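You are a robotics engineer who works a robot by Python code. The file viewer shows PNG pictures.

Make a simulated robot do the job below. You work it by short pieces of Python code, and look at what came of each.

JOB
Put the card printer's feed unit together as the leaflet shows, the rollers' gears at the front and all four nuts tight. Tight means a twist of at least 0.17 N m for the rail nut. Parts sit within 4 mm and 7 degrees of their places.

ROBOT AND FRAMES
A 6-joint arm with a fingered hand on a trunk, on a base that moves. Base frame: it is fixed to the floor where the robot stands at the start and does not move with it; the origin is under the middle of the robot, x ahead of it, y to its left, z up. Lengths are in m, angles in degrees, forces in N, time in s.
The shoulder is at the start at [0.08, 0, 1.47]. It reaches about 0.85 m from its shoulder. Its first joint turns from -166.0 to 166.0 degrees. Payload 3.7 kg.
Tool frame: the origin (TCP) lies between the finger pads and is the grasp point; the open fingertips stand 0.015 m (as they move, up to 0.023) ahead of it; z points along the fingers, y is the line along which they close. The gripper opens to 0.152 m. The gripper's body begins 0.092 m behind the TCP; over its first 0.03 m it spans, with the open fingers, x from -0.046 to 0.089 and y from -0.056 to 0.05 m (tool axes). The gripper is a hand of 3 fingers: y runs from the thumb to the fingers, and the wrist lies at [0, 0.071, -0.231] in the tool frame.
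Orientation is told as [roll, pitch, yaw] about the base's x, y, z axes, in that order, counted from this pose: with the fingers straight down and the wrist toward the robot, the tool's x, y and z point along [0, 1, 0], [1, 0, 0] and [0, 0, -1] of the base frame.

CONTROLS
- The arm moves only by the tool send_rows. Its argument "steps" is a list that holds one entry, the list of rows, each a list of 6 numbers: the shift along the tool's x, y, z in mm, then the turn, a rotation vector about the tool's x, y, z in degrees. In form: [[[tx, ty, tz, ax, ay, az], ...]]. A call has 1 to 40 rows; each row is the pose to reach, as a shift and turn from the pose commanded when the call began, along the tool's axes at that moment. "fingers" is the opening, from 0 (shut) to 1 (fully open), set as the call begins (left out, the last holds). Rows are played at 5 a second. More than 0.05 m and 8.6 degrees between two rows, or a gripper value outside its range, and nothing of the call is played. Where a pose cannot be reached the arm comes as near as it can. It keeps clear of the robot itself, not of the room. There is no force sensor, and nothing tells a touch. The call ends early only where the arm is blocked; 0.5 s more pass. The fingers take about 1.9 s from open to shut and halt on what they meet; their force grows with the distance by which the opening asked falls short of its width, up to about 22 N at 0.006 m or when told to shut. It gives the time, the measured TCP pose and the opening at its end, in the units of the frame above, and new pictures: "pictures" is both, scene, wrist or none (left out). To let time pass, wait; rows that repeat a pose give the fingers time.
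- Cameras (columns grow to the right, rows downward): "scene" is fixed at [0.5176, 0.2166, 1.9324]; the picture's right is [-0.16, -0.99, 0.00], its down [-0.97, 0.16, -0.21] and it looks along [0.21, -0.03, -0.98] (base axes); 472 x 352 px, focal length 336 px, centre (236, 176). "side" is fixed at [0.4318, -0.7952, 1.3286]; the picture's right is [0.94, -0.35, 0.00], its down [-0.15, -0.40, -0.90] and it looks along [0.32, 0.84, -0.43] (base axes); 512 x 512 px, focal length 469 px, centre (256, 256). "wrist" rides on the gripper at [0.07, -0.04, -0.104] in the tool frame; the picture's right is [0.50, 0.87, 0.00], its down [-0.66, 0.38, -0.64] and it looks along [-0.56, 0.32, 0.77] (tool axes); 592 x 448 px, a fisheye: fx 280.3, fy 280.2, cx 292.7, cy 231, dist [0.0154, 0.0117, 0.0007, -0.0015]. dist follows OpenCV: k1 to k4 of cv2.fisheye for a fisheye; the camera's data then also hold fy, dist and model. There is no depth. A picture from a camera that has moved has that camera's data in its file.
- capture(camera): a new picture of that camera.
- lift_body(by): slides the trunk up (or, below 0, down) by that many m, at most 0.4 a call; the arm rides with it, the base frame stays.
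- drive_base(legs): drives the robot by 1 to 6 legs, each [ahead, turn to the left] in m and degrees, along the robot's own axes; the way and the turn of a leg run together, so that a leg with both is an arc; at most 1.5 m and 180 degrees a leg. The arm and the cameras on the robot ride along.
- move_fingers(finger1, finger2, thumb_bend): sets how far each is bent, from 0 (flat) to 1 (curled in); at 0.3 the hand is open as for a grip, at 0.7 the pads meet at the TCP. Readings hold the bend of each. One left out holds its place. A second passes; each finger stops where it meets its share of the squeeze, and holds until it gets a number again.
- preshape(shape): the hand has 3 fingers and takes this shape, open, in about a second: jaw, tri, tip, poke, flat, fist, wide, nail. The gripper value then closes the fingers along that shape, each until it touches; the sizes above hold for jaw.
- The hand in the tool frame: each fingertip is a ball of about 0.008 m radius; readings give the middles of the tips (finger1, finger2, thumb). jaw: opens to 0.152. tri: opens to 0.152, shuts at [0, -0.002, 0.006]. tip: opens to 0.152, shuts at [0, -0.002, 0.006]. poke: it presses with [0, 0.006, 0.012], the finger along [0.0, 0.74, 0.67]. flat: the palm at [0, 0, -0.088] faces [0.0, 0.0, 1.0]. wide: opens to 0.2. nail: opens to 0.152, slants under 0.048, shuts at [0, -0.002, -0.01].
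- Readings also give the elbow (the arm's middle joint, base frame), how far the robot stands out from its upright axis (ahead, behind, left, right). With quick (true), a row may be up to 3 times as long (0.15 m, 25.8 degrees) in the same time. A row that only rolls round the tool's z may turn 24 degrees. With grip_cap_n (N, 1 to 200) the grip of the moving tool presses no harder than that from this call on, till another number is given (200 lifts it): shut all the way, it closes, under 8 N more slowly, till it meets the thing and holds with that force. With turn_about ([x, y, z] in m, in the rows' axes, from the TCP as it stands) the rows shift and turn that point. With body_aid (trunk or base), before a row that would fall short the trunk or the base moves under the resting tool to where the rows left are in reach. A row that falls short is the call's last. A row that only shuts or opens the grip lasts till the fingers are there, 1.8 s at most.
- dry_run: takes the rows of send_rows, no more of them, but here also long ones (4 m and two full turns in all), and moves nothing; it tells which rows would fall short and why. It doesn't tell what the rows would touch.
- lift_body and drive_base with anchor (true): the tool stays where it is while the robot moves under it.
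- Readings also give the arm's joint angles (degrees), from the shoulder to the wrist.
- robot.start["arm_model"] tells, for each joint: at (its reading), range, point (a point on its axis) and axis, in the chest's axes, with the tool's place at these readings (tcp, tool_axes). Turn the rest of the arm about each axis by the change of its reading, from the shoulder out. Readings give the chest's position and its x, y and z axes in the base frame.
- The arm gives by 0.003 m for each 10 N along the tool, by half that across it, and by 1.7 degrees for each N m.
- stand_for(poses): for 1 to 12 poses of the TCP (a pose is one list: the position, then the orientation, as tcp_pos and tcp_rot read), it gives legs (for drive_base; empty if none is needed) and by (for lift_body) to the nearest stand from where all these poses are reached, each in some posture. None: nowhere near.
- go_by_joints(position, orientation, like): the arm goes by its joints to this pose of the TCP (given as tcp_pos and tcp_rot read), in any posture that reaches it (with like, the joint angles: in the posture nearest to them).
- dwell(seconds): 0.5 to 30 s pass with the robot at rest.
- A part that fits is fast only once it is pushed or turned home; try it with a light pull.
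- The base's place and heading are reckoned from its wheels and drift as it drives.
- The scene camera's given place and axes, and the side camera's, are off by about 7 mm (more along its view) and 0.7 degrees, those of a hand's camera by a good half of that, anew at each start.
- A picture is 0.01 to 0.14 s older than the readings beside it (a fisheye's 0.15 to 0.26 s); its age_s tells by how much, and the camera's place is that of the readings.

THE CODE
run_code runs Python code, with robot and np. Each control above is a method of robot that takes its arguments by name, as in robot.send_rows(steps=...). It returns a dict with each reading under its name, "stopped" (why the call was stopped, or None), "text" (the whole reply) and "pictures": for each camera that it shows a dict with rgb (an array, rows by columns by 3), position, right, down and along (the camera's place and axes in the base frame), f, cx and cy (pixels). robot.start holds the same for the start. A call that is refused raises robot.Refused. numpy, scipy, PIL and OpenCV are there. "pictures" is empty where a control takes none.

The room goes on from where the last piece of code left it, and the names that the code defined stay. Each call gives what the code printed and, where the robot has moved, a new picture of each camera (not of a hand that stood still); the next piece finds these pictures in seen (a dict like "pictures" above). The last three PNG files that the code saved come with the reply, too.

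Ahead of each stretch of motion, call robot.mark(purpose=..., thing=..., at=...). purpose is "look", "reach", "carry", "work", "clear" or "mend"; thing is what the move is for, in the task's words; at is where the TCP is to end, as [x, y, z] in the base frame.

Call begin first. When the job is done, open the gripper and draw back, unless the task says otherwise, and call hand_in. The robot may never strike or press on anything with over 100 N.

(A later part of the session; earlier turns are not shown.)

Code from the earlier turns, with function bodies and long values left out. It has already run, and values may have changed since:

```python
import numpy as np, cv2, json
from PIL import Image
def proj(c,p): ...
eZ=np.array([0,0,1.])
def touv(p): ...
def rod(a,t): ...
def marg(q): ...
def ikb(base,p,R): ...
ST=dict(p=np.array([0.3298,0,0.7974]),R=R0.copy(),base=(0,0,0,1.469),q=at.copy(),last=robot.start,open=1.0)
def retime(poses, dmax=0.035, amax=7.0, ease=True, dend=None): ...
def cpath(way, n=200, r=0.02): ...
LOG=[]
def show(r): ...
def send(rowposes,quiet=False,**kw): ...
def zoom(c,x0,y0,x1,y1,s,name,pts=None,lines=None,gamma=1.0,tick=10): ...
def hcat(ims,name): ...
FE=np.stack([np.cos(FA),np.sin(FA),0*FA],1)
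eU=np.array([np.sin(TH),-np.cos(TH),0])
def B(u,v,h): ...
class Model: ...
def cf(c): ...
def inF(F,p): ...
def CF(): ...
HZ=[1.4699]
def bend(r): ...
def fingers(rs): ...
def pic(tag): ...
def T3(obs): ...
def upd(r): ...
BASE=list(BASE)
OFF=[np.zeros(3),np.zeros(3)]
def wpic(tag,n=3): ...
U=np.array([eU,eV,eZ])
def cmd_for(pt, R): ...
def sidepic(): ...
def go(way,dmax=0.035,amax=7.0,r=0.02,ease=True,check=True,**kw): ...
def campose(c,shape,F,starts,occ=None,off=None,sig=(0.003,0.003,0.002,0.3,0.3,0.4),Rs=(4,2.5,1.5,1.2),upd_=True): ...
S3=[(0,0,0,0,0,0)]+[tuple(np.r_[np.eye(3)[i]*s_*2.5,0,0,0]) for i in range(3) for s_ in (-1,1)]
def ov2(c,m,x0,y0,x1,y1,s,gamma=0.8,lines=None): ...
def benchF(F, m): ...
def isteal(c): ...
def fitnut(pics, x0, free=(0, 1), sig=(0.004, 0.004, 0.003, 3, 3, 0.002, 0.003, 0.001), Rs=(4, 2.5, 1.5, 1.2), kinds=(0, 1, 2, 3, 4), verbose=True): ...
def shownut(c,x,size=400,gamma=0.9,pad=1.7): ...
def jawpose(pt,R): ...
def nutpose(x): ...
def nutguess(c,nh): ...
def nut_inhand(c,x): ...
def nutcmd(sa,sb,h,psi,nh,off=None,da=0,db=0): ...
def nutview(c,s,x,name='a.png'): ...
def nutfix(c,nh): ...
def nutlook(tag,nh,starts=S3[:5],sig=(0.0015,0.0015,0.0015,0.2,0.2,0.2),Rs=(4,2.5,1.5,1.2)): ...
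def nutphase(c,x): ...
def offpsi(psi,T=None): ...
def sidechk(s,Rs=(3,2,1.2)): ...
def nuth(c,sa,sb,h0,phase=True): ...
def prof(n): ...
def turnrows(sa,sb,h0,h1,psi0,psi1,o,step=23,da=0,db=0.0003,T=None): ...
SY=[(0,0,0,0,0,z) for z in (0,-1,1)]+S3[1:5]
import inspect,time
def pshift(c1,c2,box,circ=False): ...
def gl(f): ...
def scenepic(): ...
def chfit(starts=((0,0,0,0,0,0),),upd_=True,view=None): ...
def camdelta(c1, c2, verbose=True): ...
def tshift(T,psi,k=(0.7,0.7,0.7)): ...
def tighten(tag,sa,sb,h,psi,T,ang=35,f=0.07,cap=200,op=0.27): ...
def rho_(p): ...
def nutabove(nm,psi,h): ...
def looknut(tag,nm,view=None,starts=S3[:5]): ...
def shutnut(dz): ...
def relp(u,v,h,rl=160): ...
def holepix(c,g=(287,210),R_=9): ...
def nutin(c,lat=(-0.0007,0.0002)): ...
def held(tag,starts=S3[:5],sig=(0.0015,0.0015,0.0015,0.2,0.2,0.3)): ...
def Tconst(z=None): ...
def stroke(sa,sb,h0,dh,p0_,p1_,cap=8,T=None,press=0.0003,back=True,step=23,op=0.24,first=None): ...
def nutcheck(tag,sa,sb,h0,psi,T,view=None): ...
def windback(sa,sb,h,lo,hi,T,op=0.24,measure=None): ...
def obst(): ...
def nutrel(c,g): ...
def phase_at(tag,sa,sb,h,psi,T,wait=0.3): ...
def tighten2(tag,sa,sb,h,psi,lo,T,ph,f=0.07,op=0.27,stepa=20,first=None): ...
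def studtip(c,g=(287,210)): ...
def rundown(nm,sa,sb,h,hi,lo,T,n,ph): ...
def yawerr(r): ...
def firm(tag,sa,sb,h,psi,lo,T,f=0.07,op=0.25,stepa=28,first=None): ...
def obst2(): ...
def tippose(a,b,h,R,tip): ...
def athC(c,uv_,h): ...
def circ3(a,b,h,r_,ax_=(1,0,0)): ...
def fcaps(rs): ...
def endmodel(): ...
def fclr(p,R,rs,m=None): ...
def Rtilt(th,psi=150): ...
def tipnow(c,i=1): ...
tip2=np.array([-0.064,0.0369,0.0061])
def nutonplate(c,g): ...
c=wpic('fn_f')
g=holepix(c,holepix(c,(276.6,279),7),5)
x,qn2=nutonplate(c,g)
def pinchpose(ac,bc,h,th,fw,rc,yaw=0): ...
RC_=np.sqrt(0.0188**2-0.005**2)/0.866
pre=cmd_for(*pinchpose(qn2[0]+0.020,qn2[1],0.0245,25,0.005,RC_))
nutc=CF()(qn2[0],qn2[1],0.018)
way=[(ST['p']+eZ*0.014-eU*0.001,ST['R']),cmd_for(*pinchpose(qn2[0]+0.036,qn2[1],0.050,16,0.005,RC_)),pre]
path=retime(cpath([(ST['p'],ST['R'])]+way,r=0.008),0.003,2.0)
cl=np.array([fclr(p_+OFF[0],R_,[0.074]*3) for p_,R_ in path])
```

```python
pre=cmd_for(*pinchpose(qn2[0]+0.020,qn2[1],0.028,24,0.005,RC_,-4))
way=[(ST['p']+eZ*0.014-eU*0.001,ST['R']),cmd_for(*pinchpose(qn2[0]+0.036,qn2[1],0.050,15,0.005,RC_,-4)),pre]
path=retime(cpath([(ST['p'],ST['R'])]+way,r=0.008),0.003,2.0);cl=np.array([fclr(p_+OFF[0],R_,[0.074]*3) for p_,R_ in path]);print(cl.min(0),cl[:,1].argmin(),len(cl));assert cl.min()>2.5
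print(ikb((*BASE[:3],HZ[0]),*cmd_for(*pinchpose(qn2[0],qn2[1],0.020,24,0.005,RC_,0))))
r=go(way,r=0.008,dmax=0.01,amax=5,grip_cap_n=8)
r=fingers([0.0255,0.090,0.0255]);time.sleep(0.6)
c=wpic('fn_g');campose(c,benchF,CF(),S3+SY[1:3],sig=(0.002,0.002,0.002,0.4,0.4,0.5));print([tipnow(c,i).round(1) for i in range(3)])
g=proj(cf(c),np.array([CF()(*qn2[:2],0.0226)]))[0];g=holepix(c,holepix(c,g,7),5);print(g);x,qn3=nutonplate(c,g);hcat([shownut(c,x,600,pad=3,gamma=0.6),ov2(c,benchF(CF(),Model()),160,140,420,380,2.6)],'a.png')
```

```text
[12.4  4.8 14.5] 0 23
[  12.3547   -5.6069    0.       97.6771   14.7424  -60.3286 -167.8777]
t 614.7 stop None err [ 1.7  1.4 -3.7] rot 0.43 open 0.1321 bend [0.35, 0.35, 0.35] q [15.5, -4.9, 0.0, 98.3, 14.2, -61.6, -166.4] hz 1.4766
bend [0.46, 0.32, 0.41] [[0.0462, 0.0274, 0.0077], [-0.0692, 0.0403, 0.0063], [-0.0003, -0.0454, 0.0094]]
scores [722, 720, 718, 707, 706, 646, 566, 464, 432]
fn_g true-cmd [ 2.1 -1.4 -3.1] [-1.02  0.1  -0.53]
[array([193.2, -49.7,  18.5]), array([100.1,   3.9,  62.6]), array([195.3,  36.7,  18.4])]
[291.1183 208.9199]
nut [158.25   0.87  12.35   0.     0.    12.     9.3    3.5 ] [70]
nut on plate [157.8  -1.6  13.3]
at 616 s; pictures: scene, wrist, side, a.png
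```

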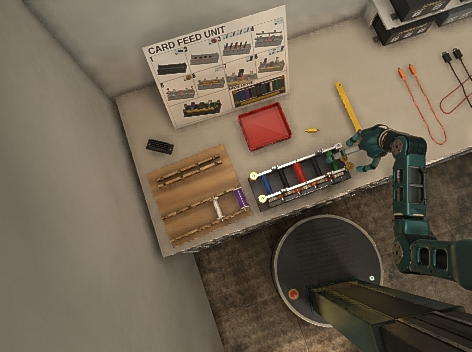

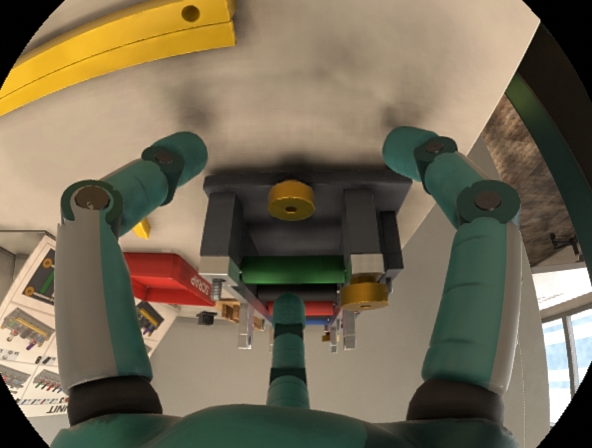

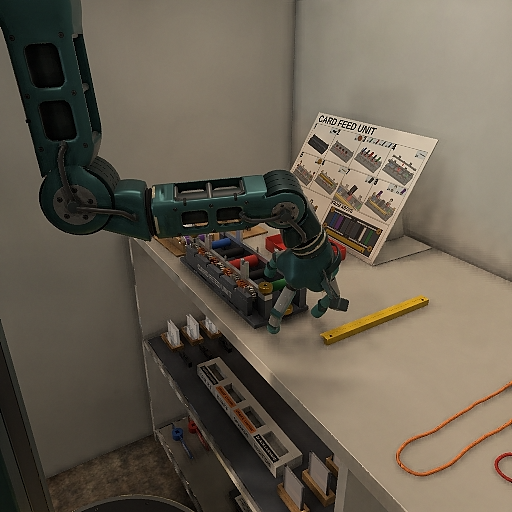

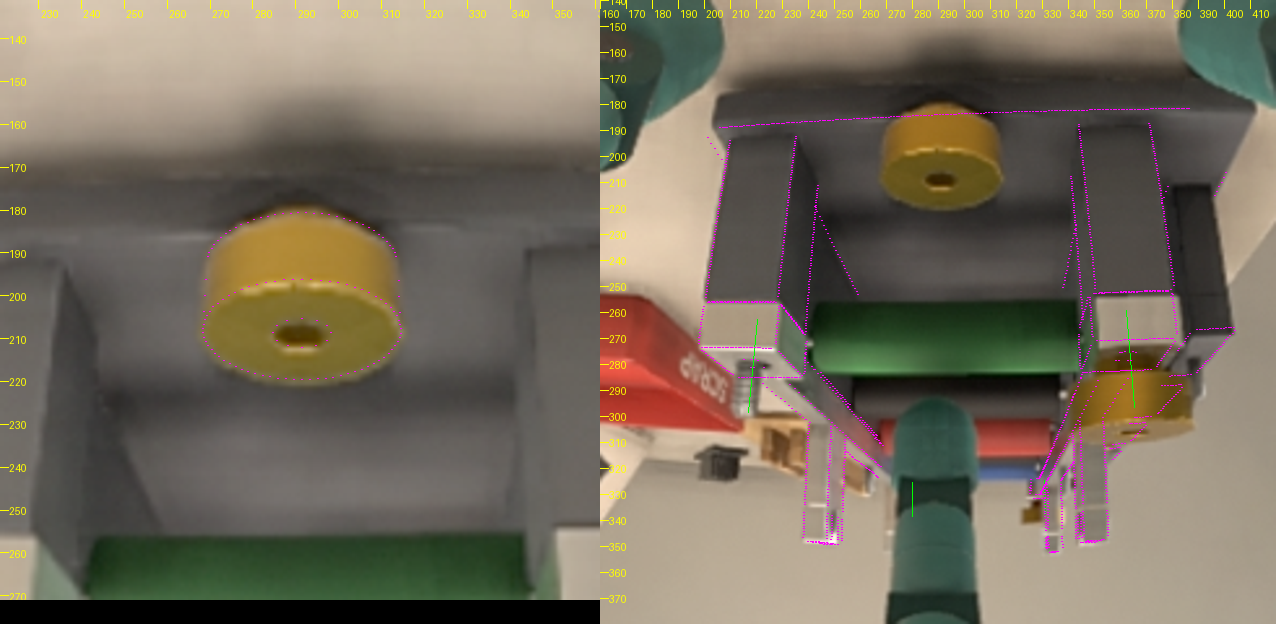

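```python
r=robot.dwell(seconds=0.5); upd(r); show(r); print(r['fingertips'],r['text'][:400])
for L in LOG:
    if 'fingers' in L.get('text','')[:0]: pass
print([(L['time_s'],L['bend'],L['fingertips']) for L in LOG if max(L['bend'])-min(L['bend'])>0.06][:12])
```

```text
t 616.4 stop None err [ 1.6  1.4 -3.8] rot 0.2 open 0.0487 bend [0.52, 0.3, 0.59] q [15.5, -4.9, 0.0, 98.3, 14.2, -61.5, -166.4] hz 1.4766
[[0.0369, 0.0207, 0.0085], [-0.0734, 0.042, 0.0045], [-0.0001, -0.0304, 0.0073]] time_s: 616.4
tcp_pos: [0.7495, -0.1696, 0.8883]
tcp_rot: [-21.3, -11.0, 158.6]
opening: 0.0487
shape: fingers
bend: [0.52, 0.3, 0.59]
fingertips: [[0.0369, 0.0207, 0.0085], [-0.0734, 0.042, 0.0045], [-0.0001, -0.0304, 0.0073]]
joint angles: [15.5, -4.9, 0.0, 98.3, 14.2, -61.5, -166.4]
elbow: [0.4386, -0.1733, 1.1308]
trunk travel left (down, up): [-0.837, 0.003]
robot x, y, heading: [0.3522, -0.1
[(19.1, [0.65, 0.72, 0.69], [[0.0147, 0.0089, 0.0056], [-0.0039, 0.0017, 0.0039], [0.0004, -0.0117, 0.0069]]), (20.8, [0.65, 0.72, 0.69], [[0.0147, 0.0089, 0.0056], [-0.0039, 0.0017, 0.0039], [0.0004, -0.0117, 0.0069]]), (23.8, [0.67, 0.67, 0.44], [[0.0205, 0.0123, -0.0101], [-0.0205, 0.0121, -0.0094], [0.0001, -0.0351, -0.0044]]), (25.3, [0.7, 0.7, 0.56], [[0.018, 0.0101, -0.0099], [-0.0177, 0.0097, -0.0096], [0.0004, -0.0195, -0.01]]), (26.0, [0.7, 0.7, 0.56], [[0.018, 0.0101, -0.0099], [-0.0177, 0.0097, -0.0096], [0.0004, -0.0195, -0.01]]), (27.0, [0.7, 0.7, 0.56], [[0.018, 0.0101, -0.0099], [-0.0177, 0.0097, -0.0096], [0.0004, -0.0195, -0.01]]), (27.7, [0.73, 0.72, 0.6], [[0.0124, 0.0076, -0.0101], [-0.0131, 0.0066, -0.0088], [0.0006, -0.0142, -0.0097]]), (29.0, [0.74, 0.72, 0.92], [[0.009, 0.0049, -0.0106], [-0.0126, 0.0085, -0.0093], [0.0001, -0.0101, -0.0116]]), (30.6, [0.74, 0.72, 0.92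], [[0.009, 0.0049, -0.0106], [-0.0126, 0.0085, -0.0093], [0.0001, -0.0101, -0.0116]]), (34.5, [0.74, 0.72, 0.92], [[0.009, 0.0049, -0.0106], [-0.0126, 0.0085, -0.0093], [0.0001, -0.0101, -0.0116]]), (36.2, [0.75, 0.73, 0.93], [[0.0094, 0.0046, -0.0112], [-0.0137, 0.0078, -0.0145], [-0.0006, -0.009, -0.0118]]), (37.7, [0.74, 0.72, 0.92], [[0.0092, 0.0051, -0.0099], [-0.014, 0.0081, -0.0095], [-0.0001, -0.0111, -0.0111]])]
at 616 s; pictures: scene, wrist, side
```

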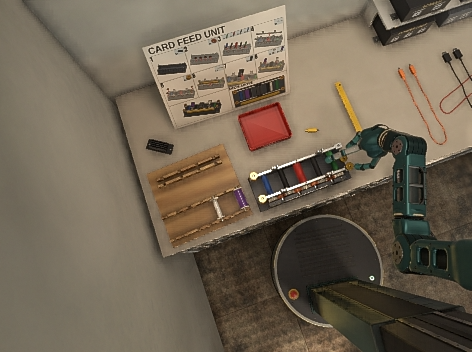

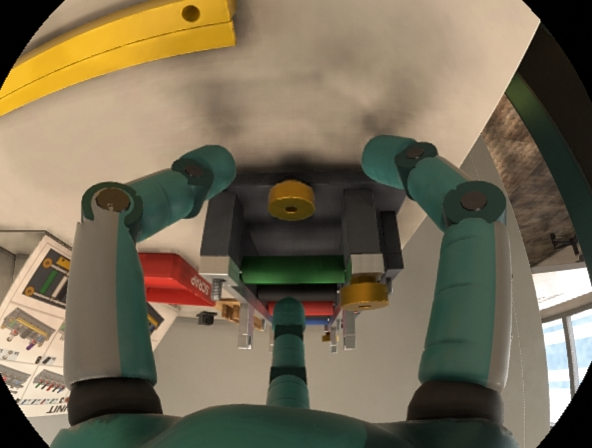

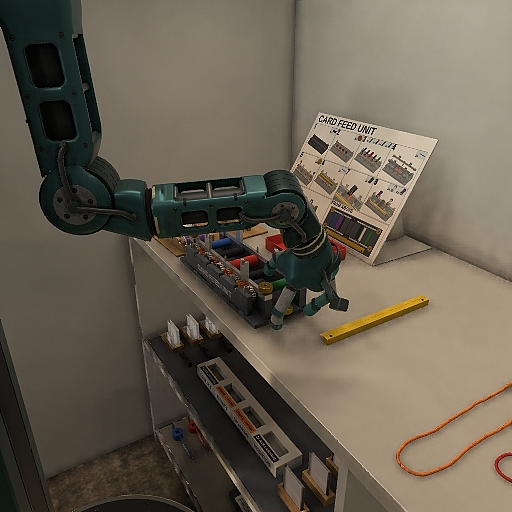

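```python
r=robot.dwell(seconds=1.2);upd(r);show(r);print(r['fingertips'])
c=wpic('fn_h');campose(c,benchF,CF(),S3+SY[1:3],sig=(0.002,0.002,0.002,0.4,0.4,0.5));print([tipnow(c,i).round(1) for i in range(3)])
g=holepix(c,(291,209),5);print(g);x,qn3=nutonplate(c,g)
print(T3([(c,g),(pic('fn_f'),(276.24,278.7))]))
```

```text
t 617.6 stop None err [ 1.6  1.4 -3.8] rot 0.2 open 0.0325 bend [0.6, 0.26, 0.6] q [15.5, -4.9, 0.0, 98.3, 14.2, -61.5, -166.4] hz 1.4766
[[0.0242, 0.0134, 0.0057], [-0.0771, 0.0456, 0.0035], [-0.0001, -0.0268, 0.0055]]
scores [661, 634, 633, 625, 617, 617, 615, 614, 613]
fn_h true-cmd [-0.  -0.  -4.6] [-0.56  0.55 -0.01]
[array([182.8, -24.3,  23.4]), array([90.7,  4.2, 68.2]), array([185. ,  22.6,  24.3])]
[291.4007 208.9443]
nut [157.75   1.78  12.35   0.     0.    12.     9.3    3.5 ] [71]
nut on plate [157.3  -0.7  13.3]
[153.8   1.4  19.2] [0.9 0.9]
[0.1538 0.0014 0.0192]
at 618 s; pictures: scene, wrist, side
```

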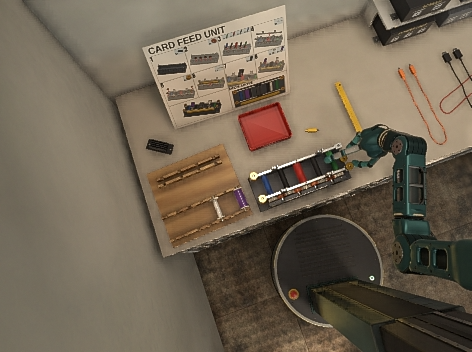

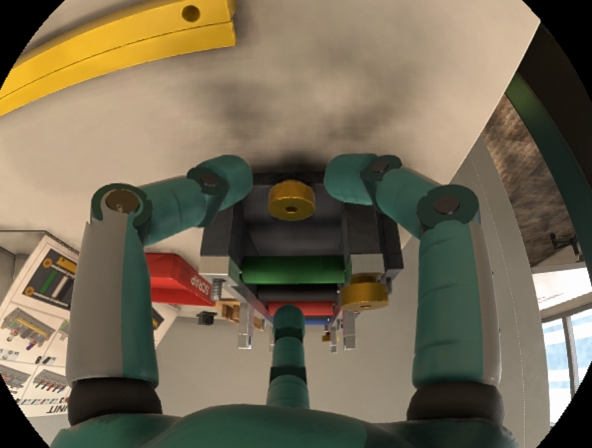

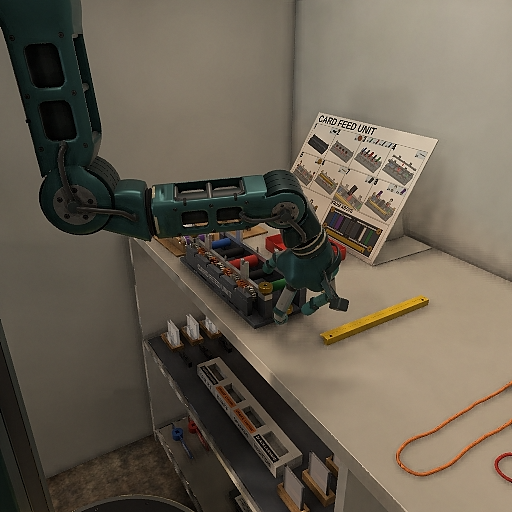

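```python
OFF[0]=np.array([1.3,-0.9,-3.6])@U/1000;OFF[1]=np.radians(np.array([-0.85,0.25,-0.35])@U)
qn=np.array([0.1570,-0.0014])
tp=pinchpose(qn[0],qn[1],0.0203,24,0.005,RC_,0);print(fclr(*tp,[0.0276,0.089,0.0268]),fclr(*tp,[RC_,0.089,RC_]))
r=go([cmd_for(*pinchpose(qn[0]+0.008,qn[1],0.0208,24,0.005,RC_,-1)),cmd_for(*tp)],dmax=0.005,amax=2,r=0.004);print(r['fingertips']);time.sleep(0.7)
c=wpic('fn_i');campose(c,benchF,CF(),S3+SY[1:3],sig=(0.0015,0.0015,0.0015,0.25,0.25,0.3));print([tipnow(c,i).round(1) for i in range(3)])
g=proj(cf(c),np.array([CF()(*qn,0.0226)]))[0];g=holepix(c,holepix(c,g,7),5);print(g);x,qn3=nutonplate(c,g);s=sidepic()
hcat([shownut(c,x,600,pad=3,gamma=0.6),ov2(c,benchF(CF(),Model()),160,140,420,380,2.6),zoom(s,250,275,315,340,9,None,gamma=0.55,pts=proj(cf(s),np.array([CF()(*tipnow(c,i)/1000) for i in (0,2)])))],'a.png')
```

```text
[1.7, 5.5, 3.0] [2.4, 5.5, 3.8]
t 619.2 stop None err [ 1.5  1.3 -2.4] rot 0.11 open 0.0325 bend [0.6, 0.26, 0.6] q [12.1, -5.3, 0.0, 97.7, 14.7, -60.7, -167.7] hz 1.4766
[[0.0242, 0.0134, 0.0057], [-0.0771, 0.0456, 0.0035], [-0.0001, -0.0268, 0.0055]]
scores [817, 815, 813, 808, 774, 768, 725, 555, 417]
fn_i true-cmd [ 0.6 -0.5 -3.7] [-0.4   0.1   0.03]
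[array([165. , -24.6,  18.8]), array([70.8, -2.8, 63. ]), array([163.9,  22.4,  19.7])]
[286.8254 196.4016]
nut [157.73   1.96  12.35   0.     0.    12.     9.3    3.5 ] [71]
nut on plate [157.3  -0.5  13.3]
at 619 s; pictures: scene, wrist, side, a.png
```

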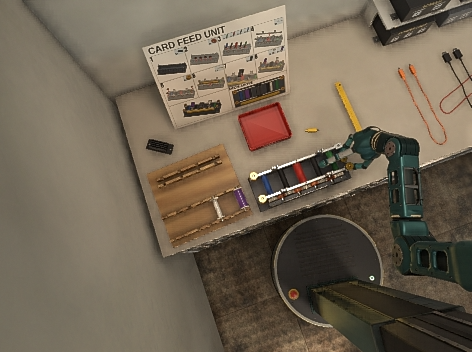

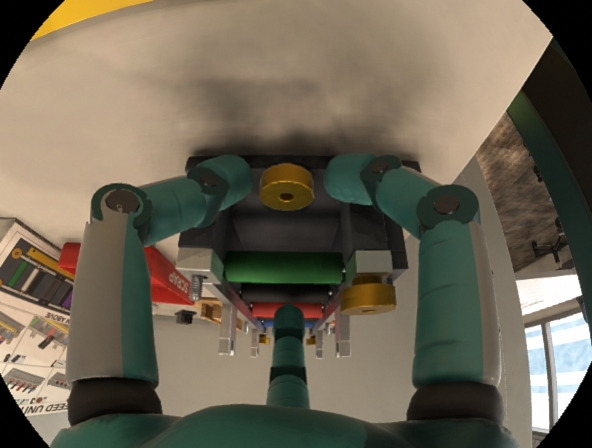

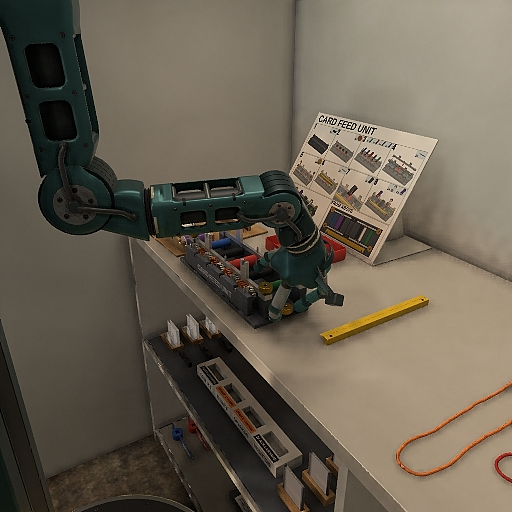

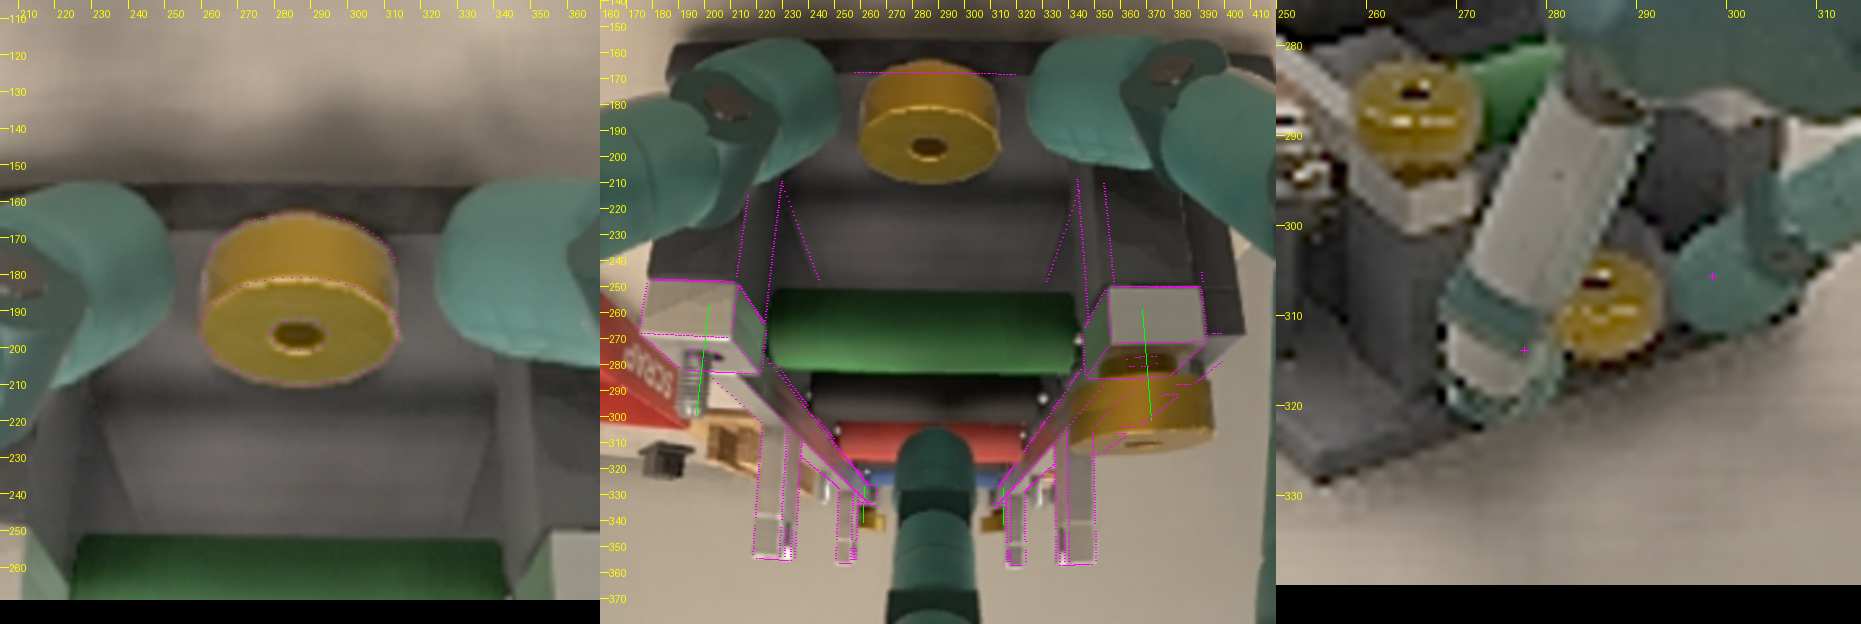

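```python
r=robot.move_fingers(finger1=bend(0.0155),thumb_bend=bend(0.0155));upd(r);print(r['bend'],r['fingertips'])
r=robot.dwell(seconds=0.6);upd(r);print(r['bend'],r['fingertips'])
c=wpic('fn_j');campose(c,benchF,CF(),S3,sig=(0.001,0.001,0.001,0.2,0.2,0.2));print([tipnow(c,i).round(1) for i in range(3)])
g=holepix(c,holepix(c,(287,197),7),5);print(g);x,qn3=nutonplate(c,g);s=sidepic()
hcat([shownut(c,x,600,pad=3,gamma=0.6),zoom(s,250,275,315,340,9,None,gamma=0.55)],'a.png')
```

```text
[0.63, 0.26, 0.67] [[0.0174, 0.0099, 0.0087], [-0.0771, 0.0456, 0.0035], [0.0004, -0.0098, 0.0037]]
[0.65, 0.26, 0.66] [[0.015, 0.0085, 0.0076], [-0.0771, 0.0456, 0.0035], [0.0001, -0.0151, 0.0056]]
scores [704, 701, 697, 645, 588, 546, 515]
fn_j true-cmd [-0.  -0.7 -3.8] [-0.44  0.26  0.03]
[array([158.6, -15.9,  19.2]), array([70.3, -2.9, 63.1]), array([158.2,  11.9,  21.7])]
[280.6912 184.566 ]
nut [166.48   4.83  12.35   0.     0.    12.     9.3    3.5 ] [19]
nut on plate [166.    2.2  13.3]
at 621 s; pictures: scene, wrist, side, a.png
```

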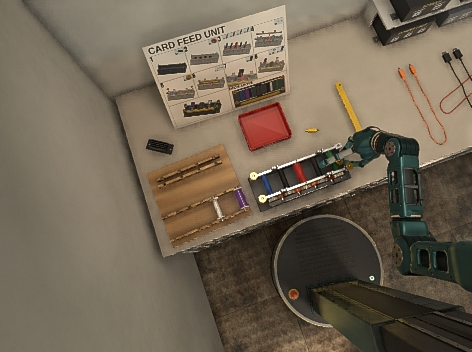

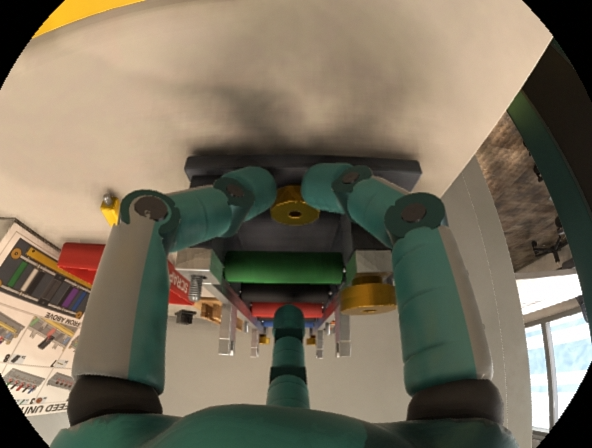

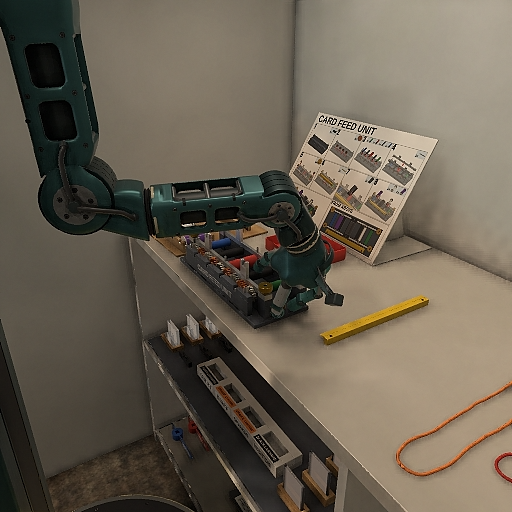

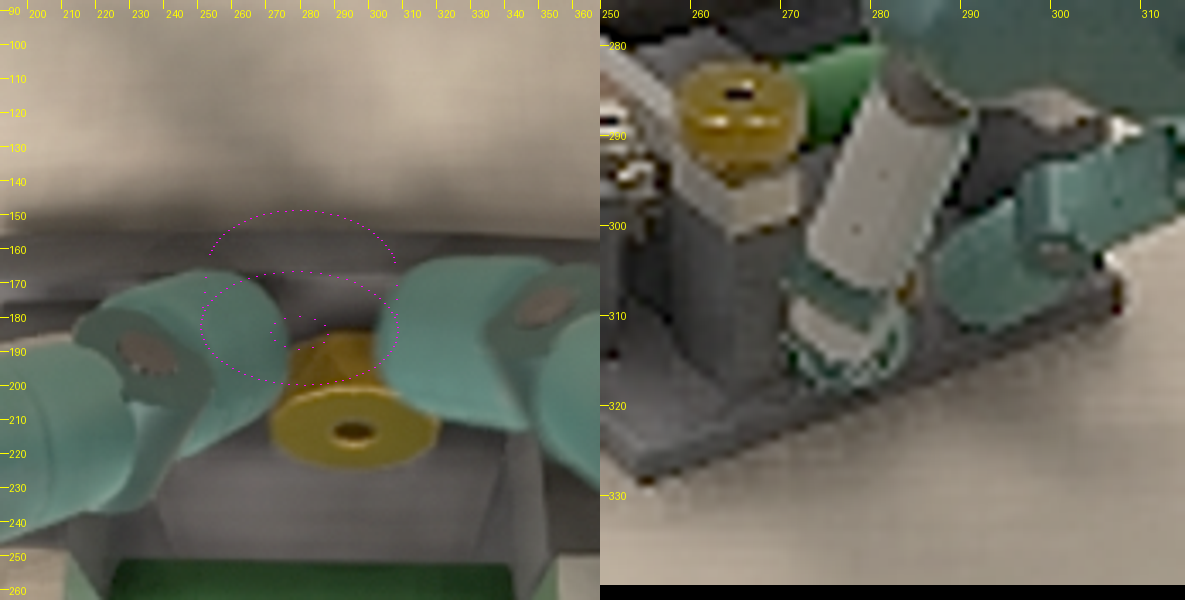

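```python
g=holepix(c,(296,213.5),5);print(g);x,qn3=nutonplate(c,g)
s=sidepic();sc=scenepic();hcat([shownut(c,x,600,pad=2.5,gamma=0.6),zoom(c,250,240,330,345,6,None,gamma=0.6)],'a.png')
for th in (24,28,32,36):
    for psi_ in (150,146,142):
        R_=Rtilt(th,psi_);p_=CF()(0.158,-0.001,0.018)-R_@np.array([0,0,0.006]);q_=ikb((*BASE[:3],HZ[0]),*cmd_for(p_,R_));print(th,psi_,round(marg(q_),1),fclr(p_,R_,[0.019]*3),fclr(p_,R_,[0.0215]*3),[(inF(CF(),p_+R_@(FE[i]*0.019+np.array([0,0,0.006])))*1000).round(1).tolist() for i in range(3)])
```

```text
[296.0318 213.3551]
nut [142.89  -2.85  12.35   0.     0.    12.     9.3    3.5 ] [48]
nut on plate [142.4  -5.1  13.3]
24 150 3.0 [1.0, 0.5, 1.0] [1.7, -0.8, 1.7] [[166.7, -17.5, 14.1], [140.6, -1.0, 25.7], [166.7, 15.5, 14.1]]
24 146 8.7 [0.5, 0.5, 1.6] [1.0, -0.7, 2.4] [[165.6, -18.1, 14.6], [140.7, 0.3, 25.7], [167.7, 14.8, 13.7]]
24 142 14.2 [0.1, 0.7, 2.3] [0.4, -0.5, 3.3] [[164.5, -18.6, 15.1], [140.8, 1.6, 25.7], [168.7, 14.0, 13.2]]
28 150 -0.1 [0.4, 2.6, 0.4] [1.0, 1.6, 1.0] [[166.4, -17.5, 13.5], [141.2, -1.0, 26.9], [166.4, 15.5, 13.5]]
28 146 5.4 [-0.1, 2.7, 1.0] [0.4, 1.6, 1.8] [[165.4, -18.1, 14.1], [141.3, 0.3, 26.9], [167.4, 14.8, 13.0]]
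28 142 10.9 [-0.4, 2.9, 1.6] [-0.1, 1.8, 2.6] [[164.3, -18.6, 14.7], [141.4, 1.6, 26.8], [168.3, 14.0, 12.5]]
32 150 -3.0 [-0.2, 4.9, -0.2] [0.4, 4.1, 0.4] [[166.1, -17.5, 13.0], [141.9, -1.0, 28.1], [166.1, 15.5, 13.0]]
32 146 2.5 [-0.6, 5.0, 0.3] [-0.2, 4.1, 1.1] [[165.1, -18.1, 13.6], [141.9, 0.3, 28.0], [167.0, 14.8, 12.4]]
32 142 7.9 [-0.9, 5.2, 0.9] [-0.7, 4.3, 1.9] [[164.0, -18.6, 14.2], [142.0, 1.6, 28.0], [167.9, 14.0, 11.8]]
36 150 -5.6 [-0.8, 7.3, -0.8] [-0.3, 6.7, -0.3] [[165.7, -17.5, 12.4], [142.6, -1.0, 29.2], [165.7, 15.5, 12.4]]
36 146 -0.2 [-1.2, 7.4, -0.3] [-0.9, 6.7, 0.4] [[164.7, -18.1, 13.1], [142.7, 0.3, 29.1], [166.6, 14.8, 11.8]]
36 142 5.1 [-1.4, 7.5, 0.3] [-1.3, 6.8, 1.2] [[163.8, -18.6, 13.8], [142.8, 1.6, 29.1], [167.5, 14.0, 11.1]]
at 621 s; pictures: a.png
```

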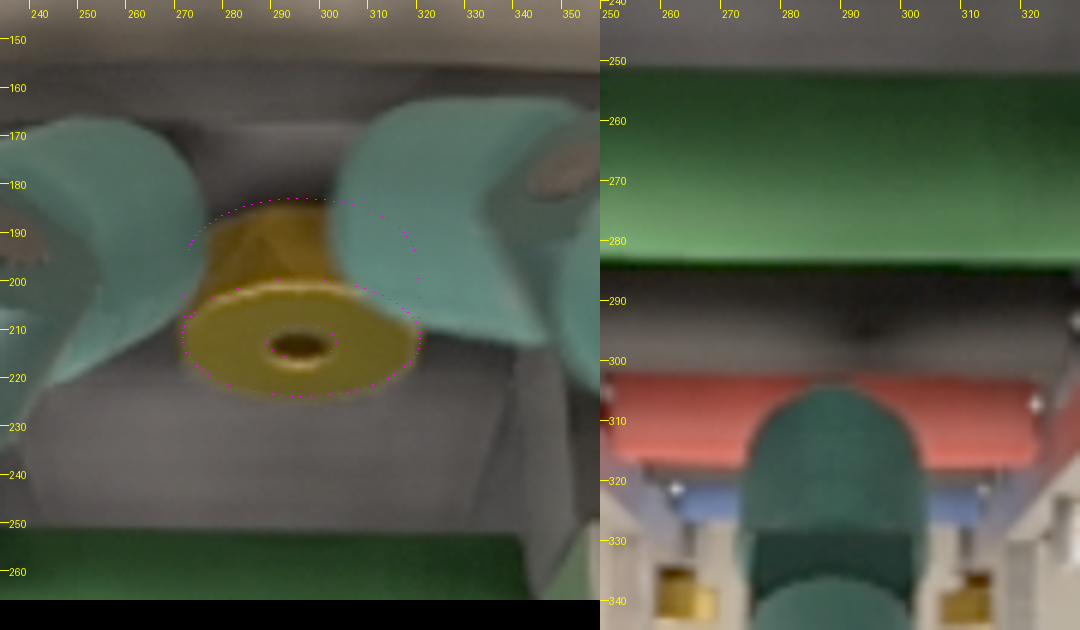

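```python
qn=qn3[:2].copy();RG=Rtilt(26,147)
def t2(r_): return FE[1]*r_+np.array([0,0,0.006])
def tp2(a,b,h,r_,R=None): R=RG if R is None else R;return CF()(a,b,h)-R@t2(r_),R
OFF[0]=np.array([0.4,-0.6,-3.7])@U/1000;OFF[1]=np.radians(np.array([-0.45,0.2,0.0])@U)
up=tp2(0.146,qn[1]+0.002,0.056,0.026);print([fclr(*up,[r_,r2,r_]) for r_,r2 in ((0.017,0.089),(0.026,0.07),(0.026,0.05),(0.026,0.026))]);print(fclr(*tp2(qn[0]-0.005,qn[1],0.0300,0.026),[0.026]*3))
robot.mark(purpose="mend",thing="fallen fourth rail nut, draw it to the plate's edge",at=[float(v) for v in tp2(0.152,-0.002,0.030,0.026)[0]])
r=go([(ST['p']+eU*0.008+eZ*0.003,ST['R']),cmd_for(*up)],dmax=0.01,r=0.005)
r=send([(ST['p'],ST['R'])],fingers=0.24);print(r['shape'],r['fingertips'])
r=go([cmd_for(*tp2(qn[0]-0.002,qn[1],0.042,0.026)),cmd_for(*tp2(qn[0]-0.005,qn[1]-0.001,0.0345,0.026))],dmax=0.007,r=0.004);print(r['fingertips'])
def lookp(tag,g=None,q=None):
    time.sleep(0.6);c=wpic(tag);campose(c,benchF,CF(),S3+SY[1:3],sig=(0.0015,0.0015,0.0015,0.25,0.25,0.3));print('tips',[tipnow(c,i).round(1).tolist() for i in range(3)])
    g=proj(cf(c),np.array([CF()(*q,0.0226)]))[0];best=None
    for da in (-0.004,-0.002,0,0.002,0.004):
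        o_=touv(CF()(q[0]+da,q[1],0.0133));x=fitnut([c],o_,free=(0,1),Rs=(3,2,1.2),verbose=False,kinds=(0,1,2,3));print((inF(CF(),B(*x[:3]))[:2]*1000).round(1),end=' ');best=x if da==0 else best
    s=sidepic();hcat([shownut(c,best,600,pad=3,gamma=0.6),ov2(c,benchF(CF(),Model()),160,140,420,380,2.6),zoom(s,250,275,315,340,9,None,gamma=0.55,pts=proj(cf(s),np.array([CF()(*tipnow(c,i)/1000) for i in (0,1,2)])))],'a.png');return c,inF(CF(),B(*best[:3]))[:2]
c,qn4=lookp('fn_k',q=qn)
```

```text
[[13.7, 24.5, 20.6], [15.9, 17.8, 20.5], [15.9, 11.7, 20.5], [15.9, 13.4, 20.5]]
[4.6, 1.3, 6.3]
t 623.0 stop None err [ 1.6  1.2 -2.4] rot 0.15 open 0.0119 bend [0.66, 0.26, 0.66] q [16.6, -3.9, 0.0, 100.6, 15.8, -67.5, -166.8] hz 1.4764
t 625.3 stop None err [ 1.6  1.2 -2.6] rot 0.15 open 0.0361 bend [0.61, 0.6, 0.61] q [16.5, -3.9, 0.0, 100.5, 15.8, -67.5, -166.9] hz 1.4764
tri [[0.0217, 0.0132, 0.0058], [-0.0249, 0.013, 0.0056], [0.0003, -0.0262, 0.0061]]
t 626.6 stop None err [ 1.4  2.  -1.1] rot 0.15 open 0.0371 bend [0.6, 0.61, 0.6] q [15.0, -4.8, 0.0, 96.9, 15.5, -62.7, -166.6] hz 1.4764
[[0.0232, 0.0135, 0.006], [-0.0231, 0.0131, 0.006], [0.0003, -0.0269, 0.0059]]
scores [709, 709, 630, 529, 523, 491, 469, 427, 301]
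fn_k true-cmd [-0.1  0.4 -1.6] [-0.4   0.35 -0.02]
tips [[171.1, -30.4, 19.9], [136.4, -4.9, 36.9], [173.7, 15.9, 18.8]]
[140.8  -4.4] [141.2  -4.5] [141.3  -4.5] [141.4  -4.5] [145.6  -4.3]
at 627 s; pictures: scene, wrist, side, a.png
```

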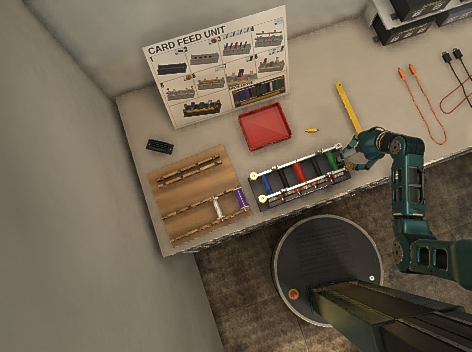

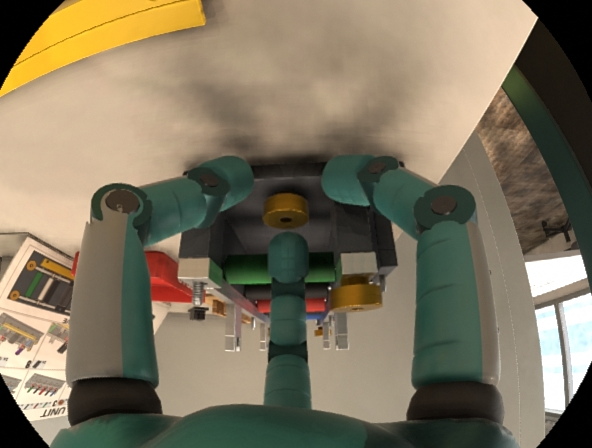

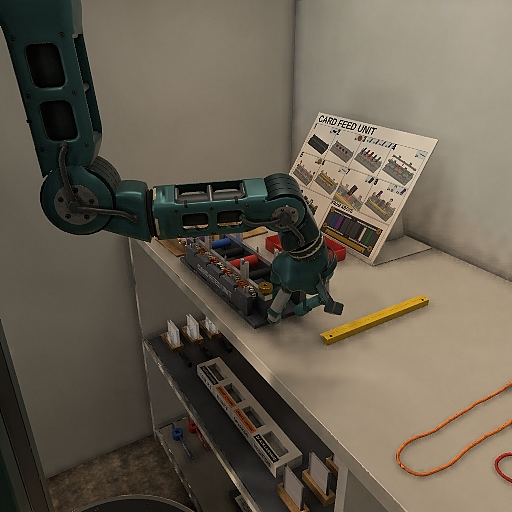

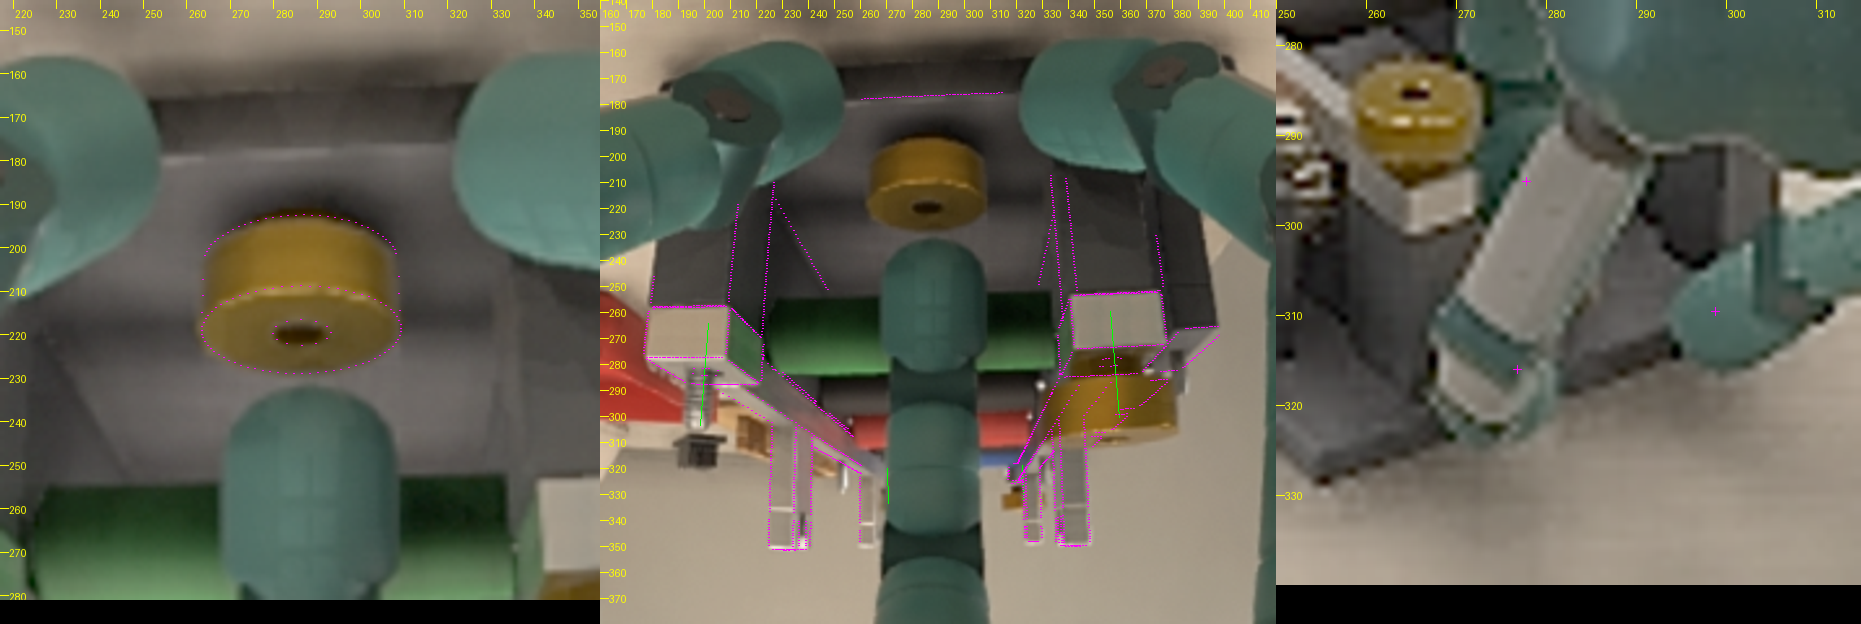

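```python
r=go([cmd_for(*tp2(0.1372,-0.0054,0.0298,0.0265))],dmax=0.003);print(r['fingertips'])
c,qn4=lookp('fn_l',q=qn4);print(qn4);im0=Image.open('a.png').copy();im0.save('b.png')
```

```text
t 627.9 stop None err [2.  2.8 0.5] rot 0.63 open 0.0385 bend [0.6, 0.58, 0.6] q [15.3, -4.6, 0.0, 95.3, 16.2, -61.6, -167.4] hz 1.4763
[[0.0232, 0.0135, 0.006], [-0.0256, 0.0151, 0.0074], [0.0003, -0.0269, 0.0059]]
scores [634, 632, 629, 629, 620, 605, 591, 582, 416]
fn_l true-cmd [-1.4  0.3 -0.8] [-0.17  0.79 -0.11]
tips [[170.4, -30.8, 13.5], [132.4, -5.6, 30.9], [173.0, 15.5, 12.5]]
[138.7  -3.6] [138.6  -3.6] [142.   -4.1] [143.5  -4. ] [145.2  -4.5] [ 0.142  -0.0041]
at 629 s; pictures: scene, wrist, side, a.png, b.png
```

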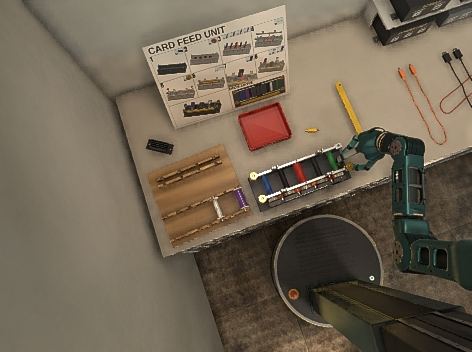

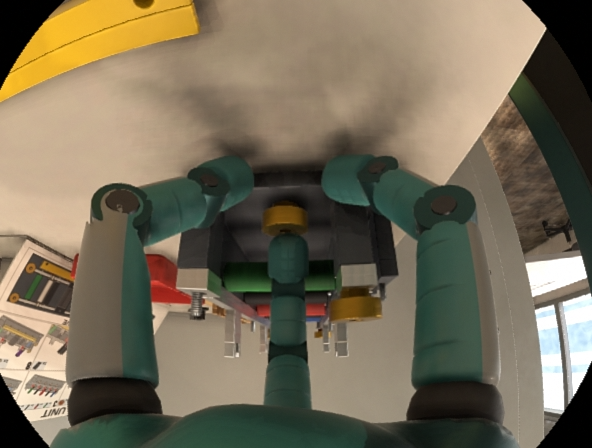

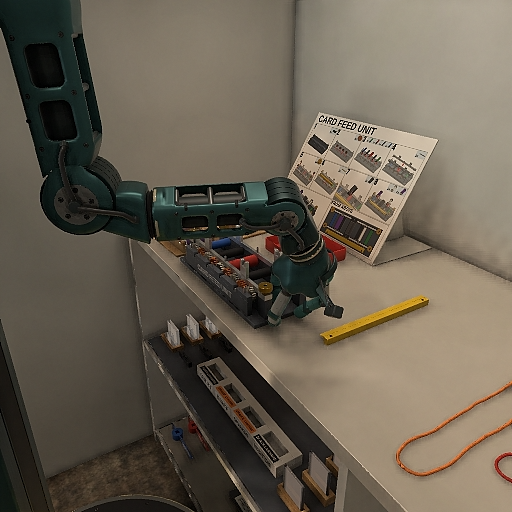

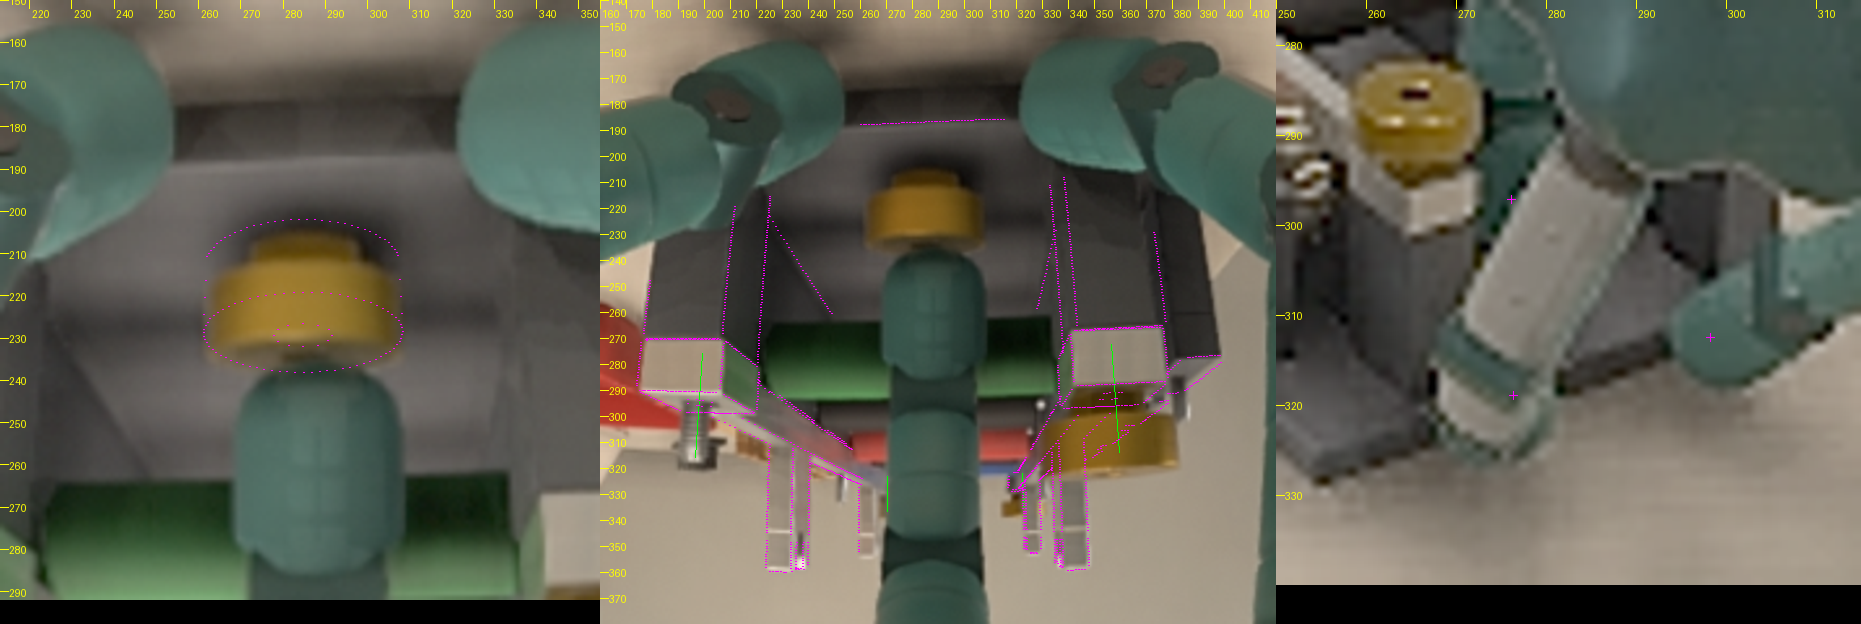

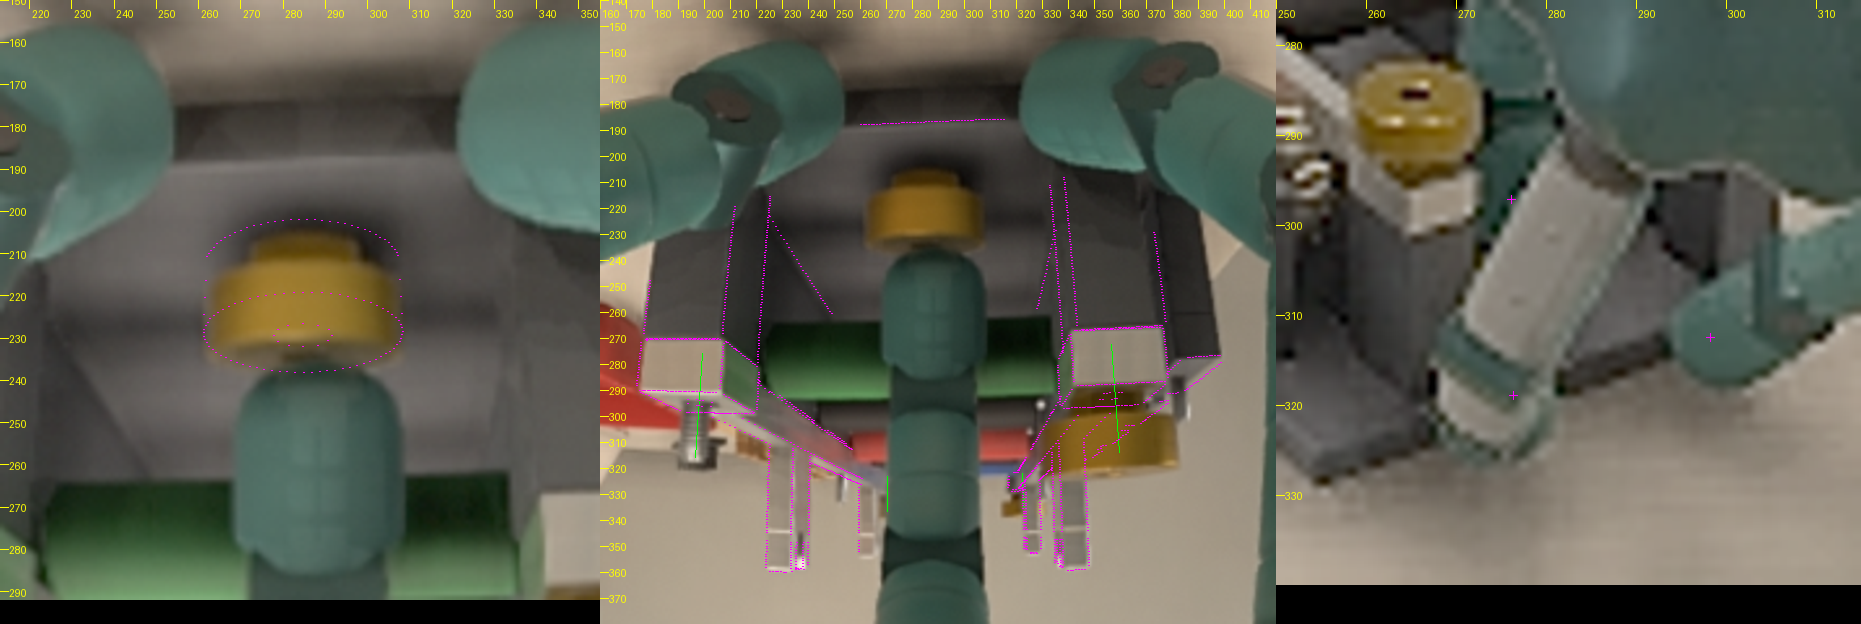

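```python
r=go([(ST['p']+CF().M.T@np.array([0.010,0.002,0.0005]),ST['R'])],dmax=0.0025);print(r['fingertips'])
c,qn5=lookp('fn_m',q=qn4+np.array([0.004,0.001]));print(qn5)
```

```text
t 631.1 stop None err [ 3.1  3.5 -0.4] rot 0.78 open 0.0377 bend [0.6, 0.62, 0.6] q [17.1, -3.6, 0.0, 94.5, 17.3, -62.1, -169.3] hz 1.4762
[[0.0232, 0.0135, 0.006], [-0.0215, 0.0118, 0.0045], [0.0003, -0.0269, 0.0059]]
scores [669, 648, 635, 633, 628, 627, 616, 607, 495]
fn_m true-cmd [-1.5  0.7 -0.7] [-0.07  0.89 -0.03]
tips [[180.3, -28.4, 14.0], [148.3, -2.7, 31.9], [182.9, 18.0, 13.2]]
[140.3  -2.4] [148.4  -2.5] [149.1  -2.3] [149.1  -2.3] [149.1  -2.3] [ 0.1491 -0.0023]
at 631 s; pictures: scene, wrist, side, a.png
```

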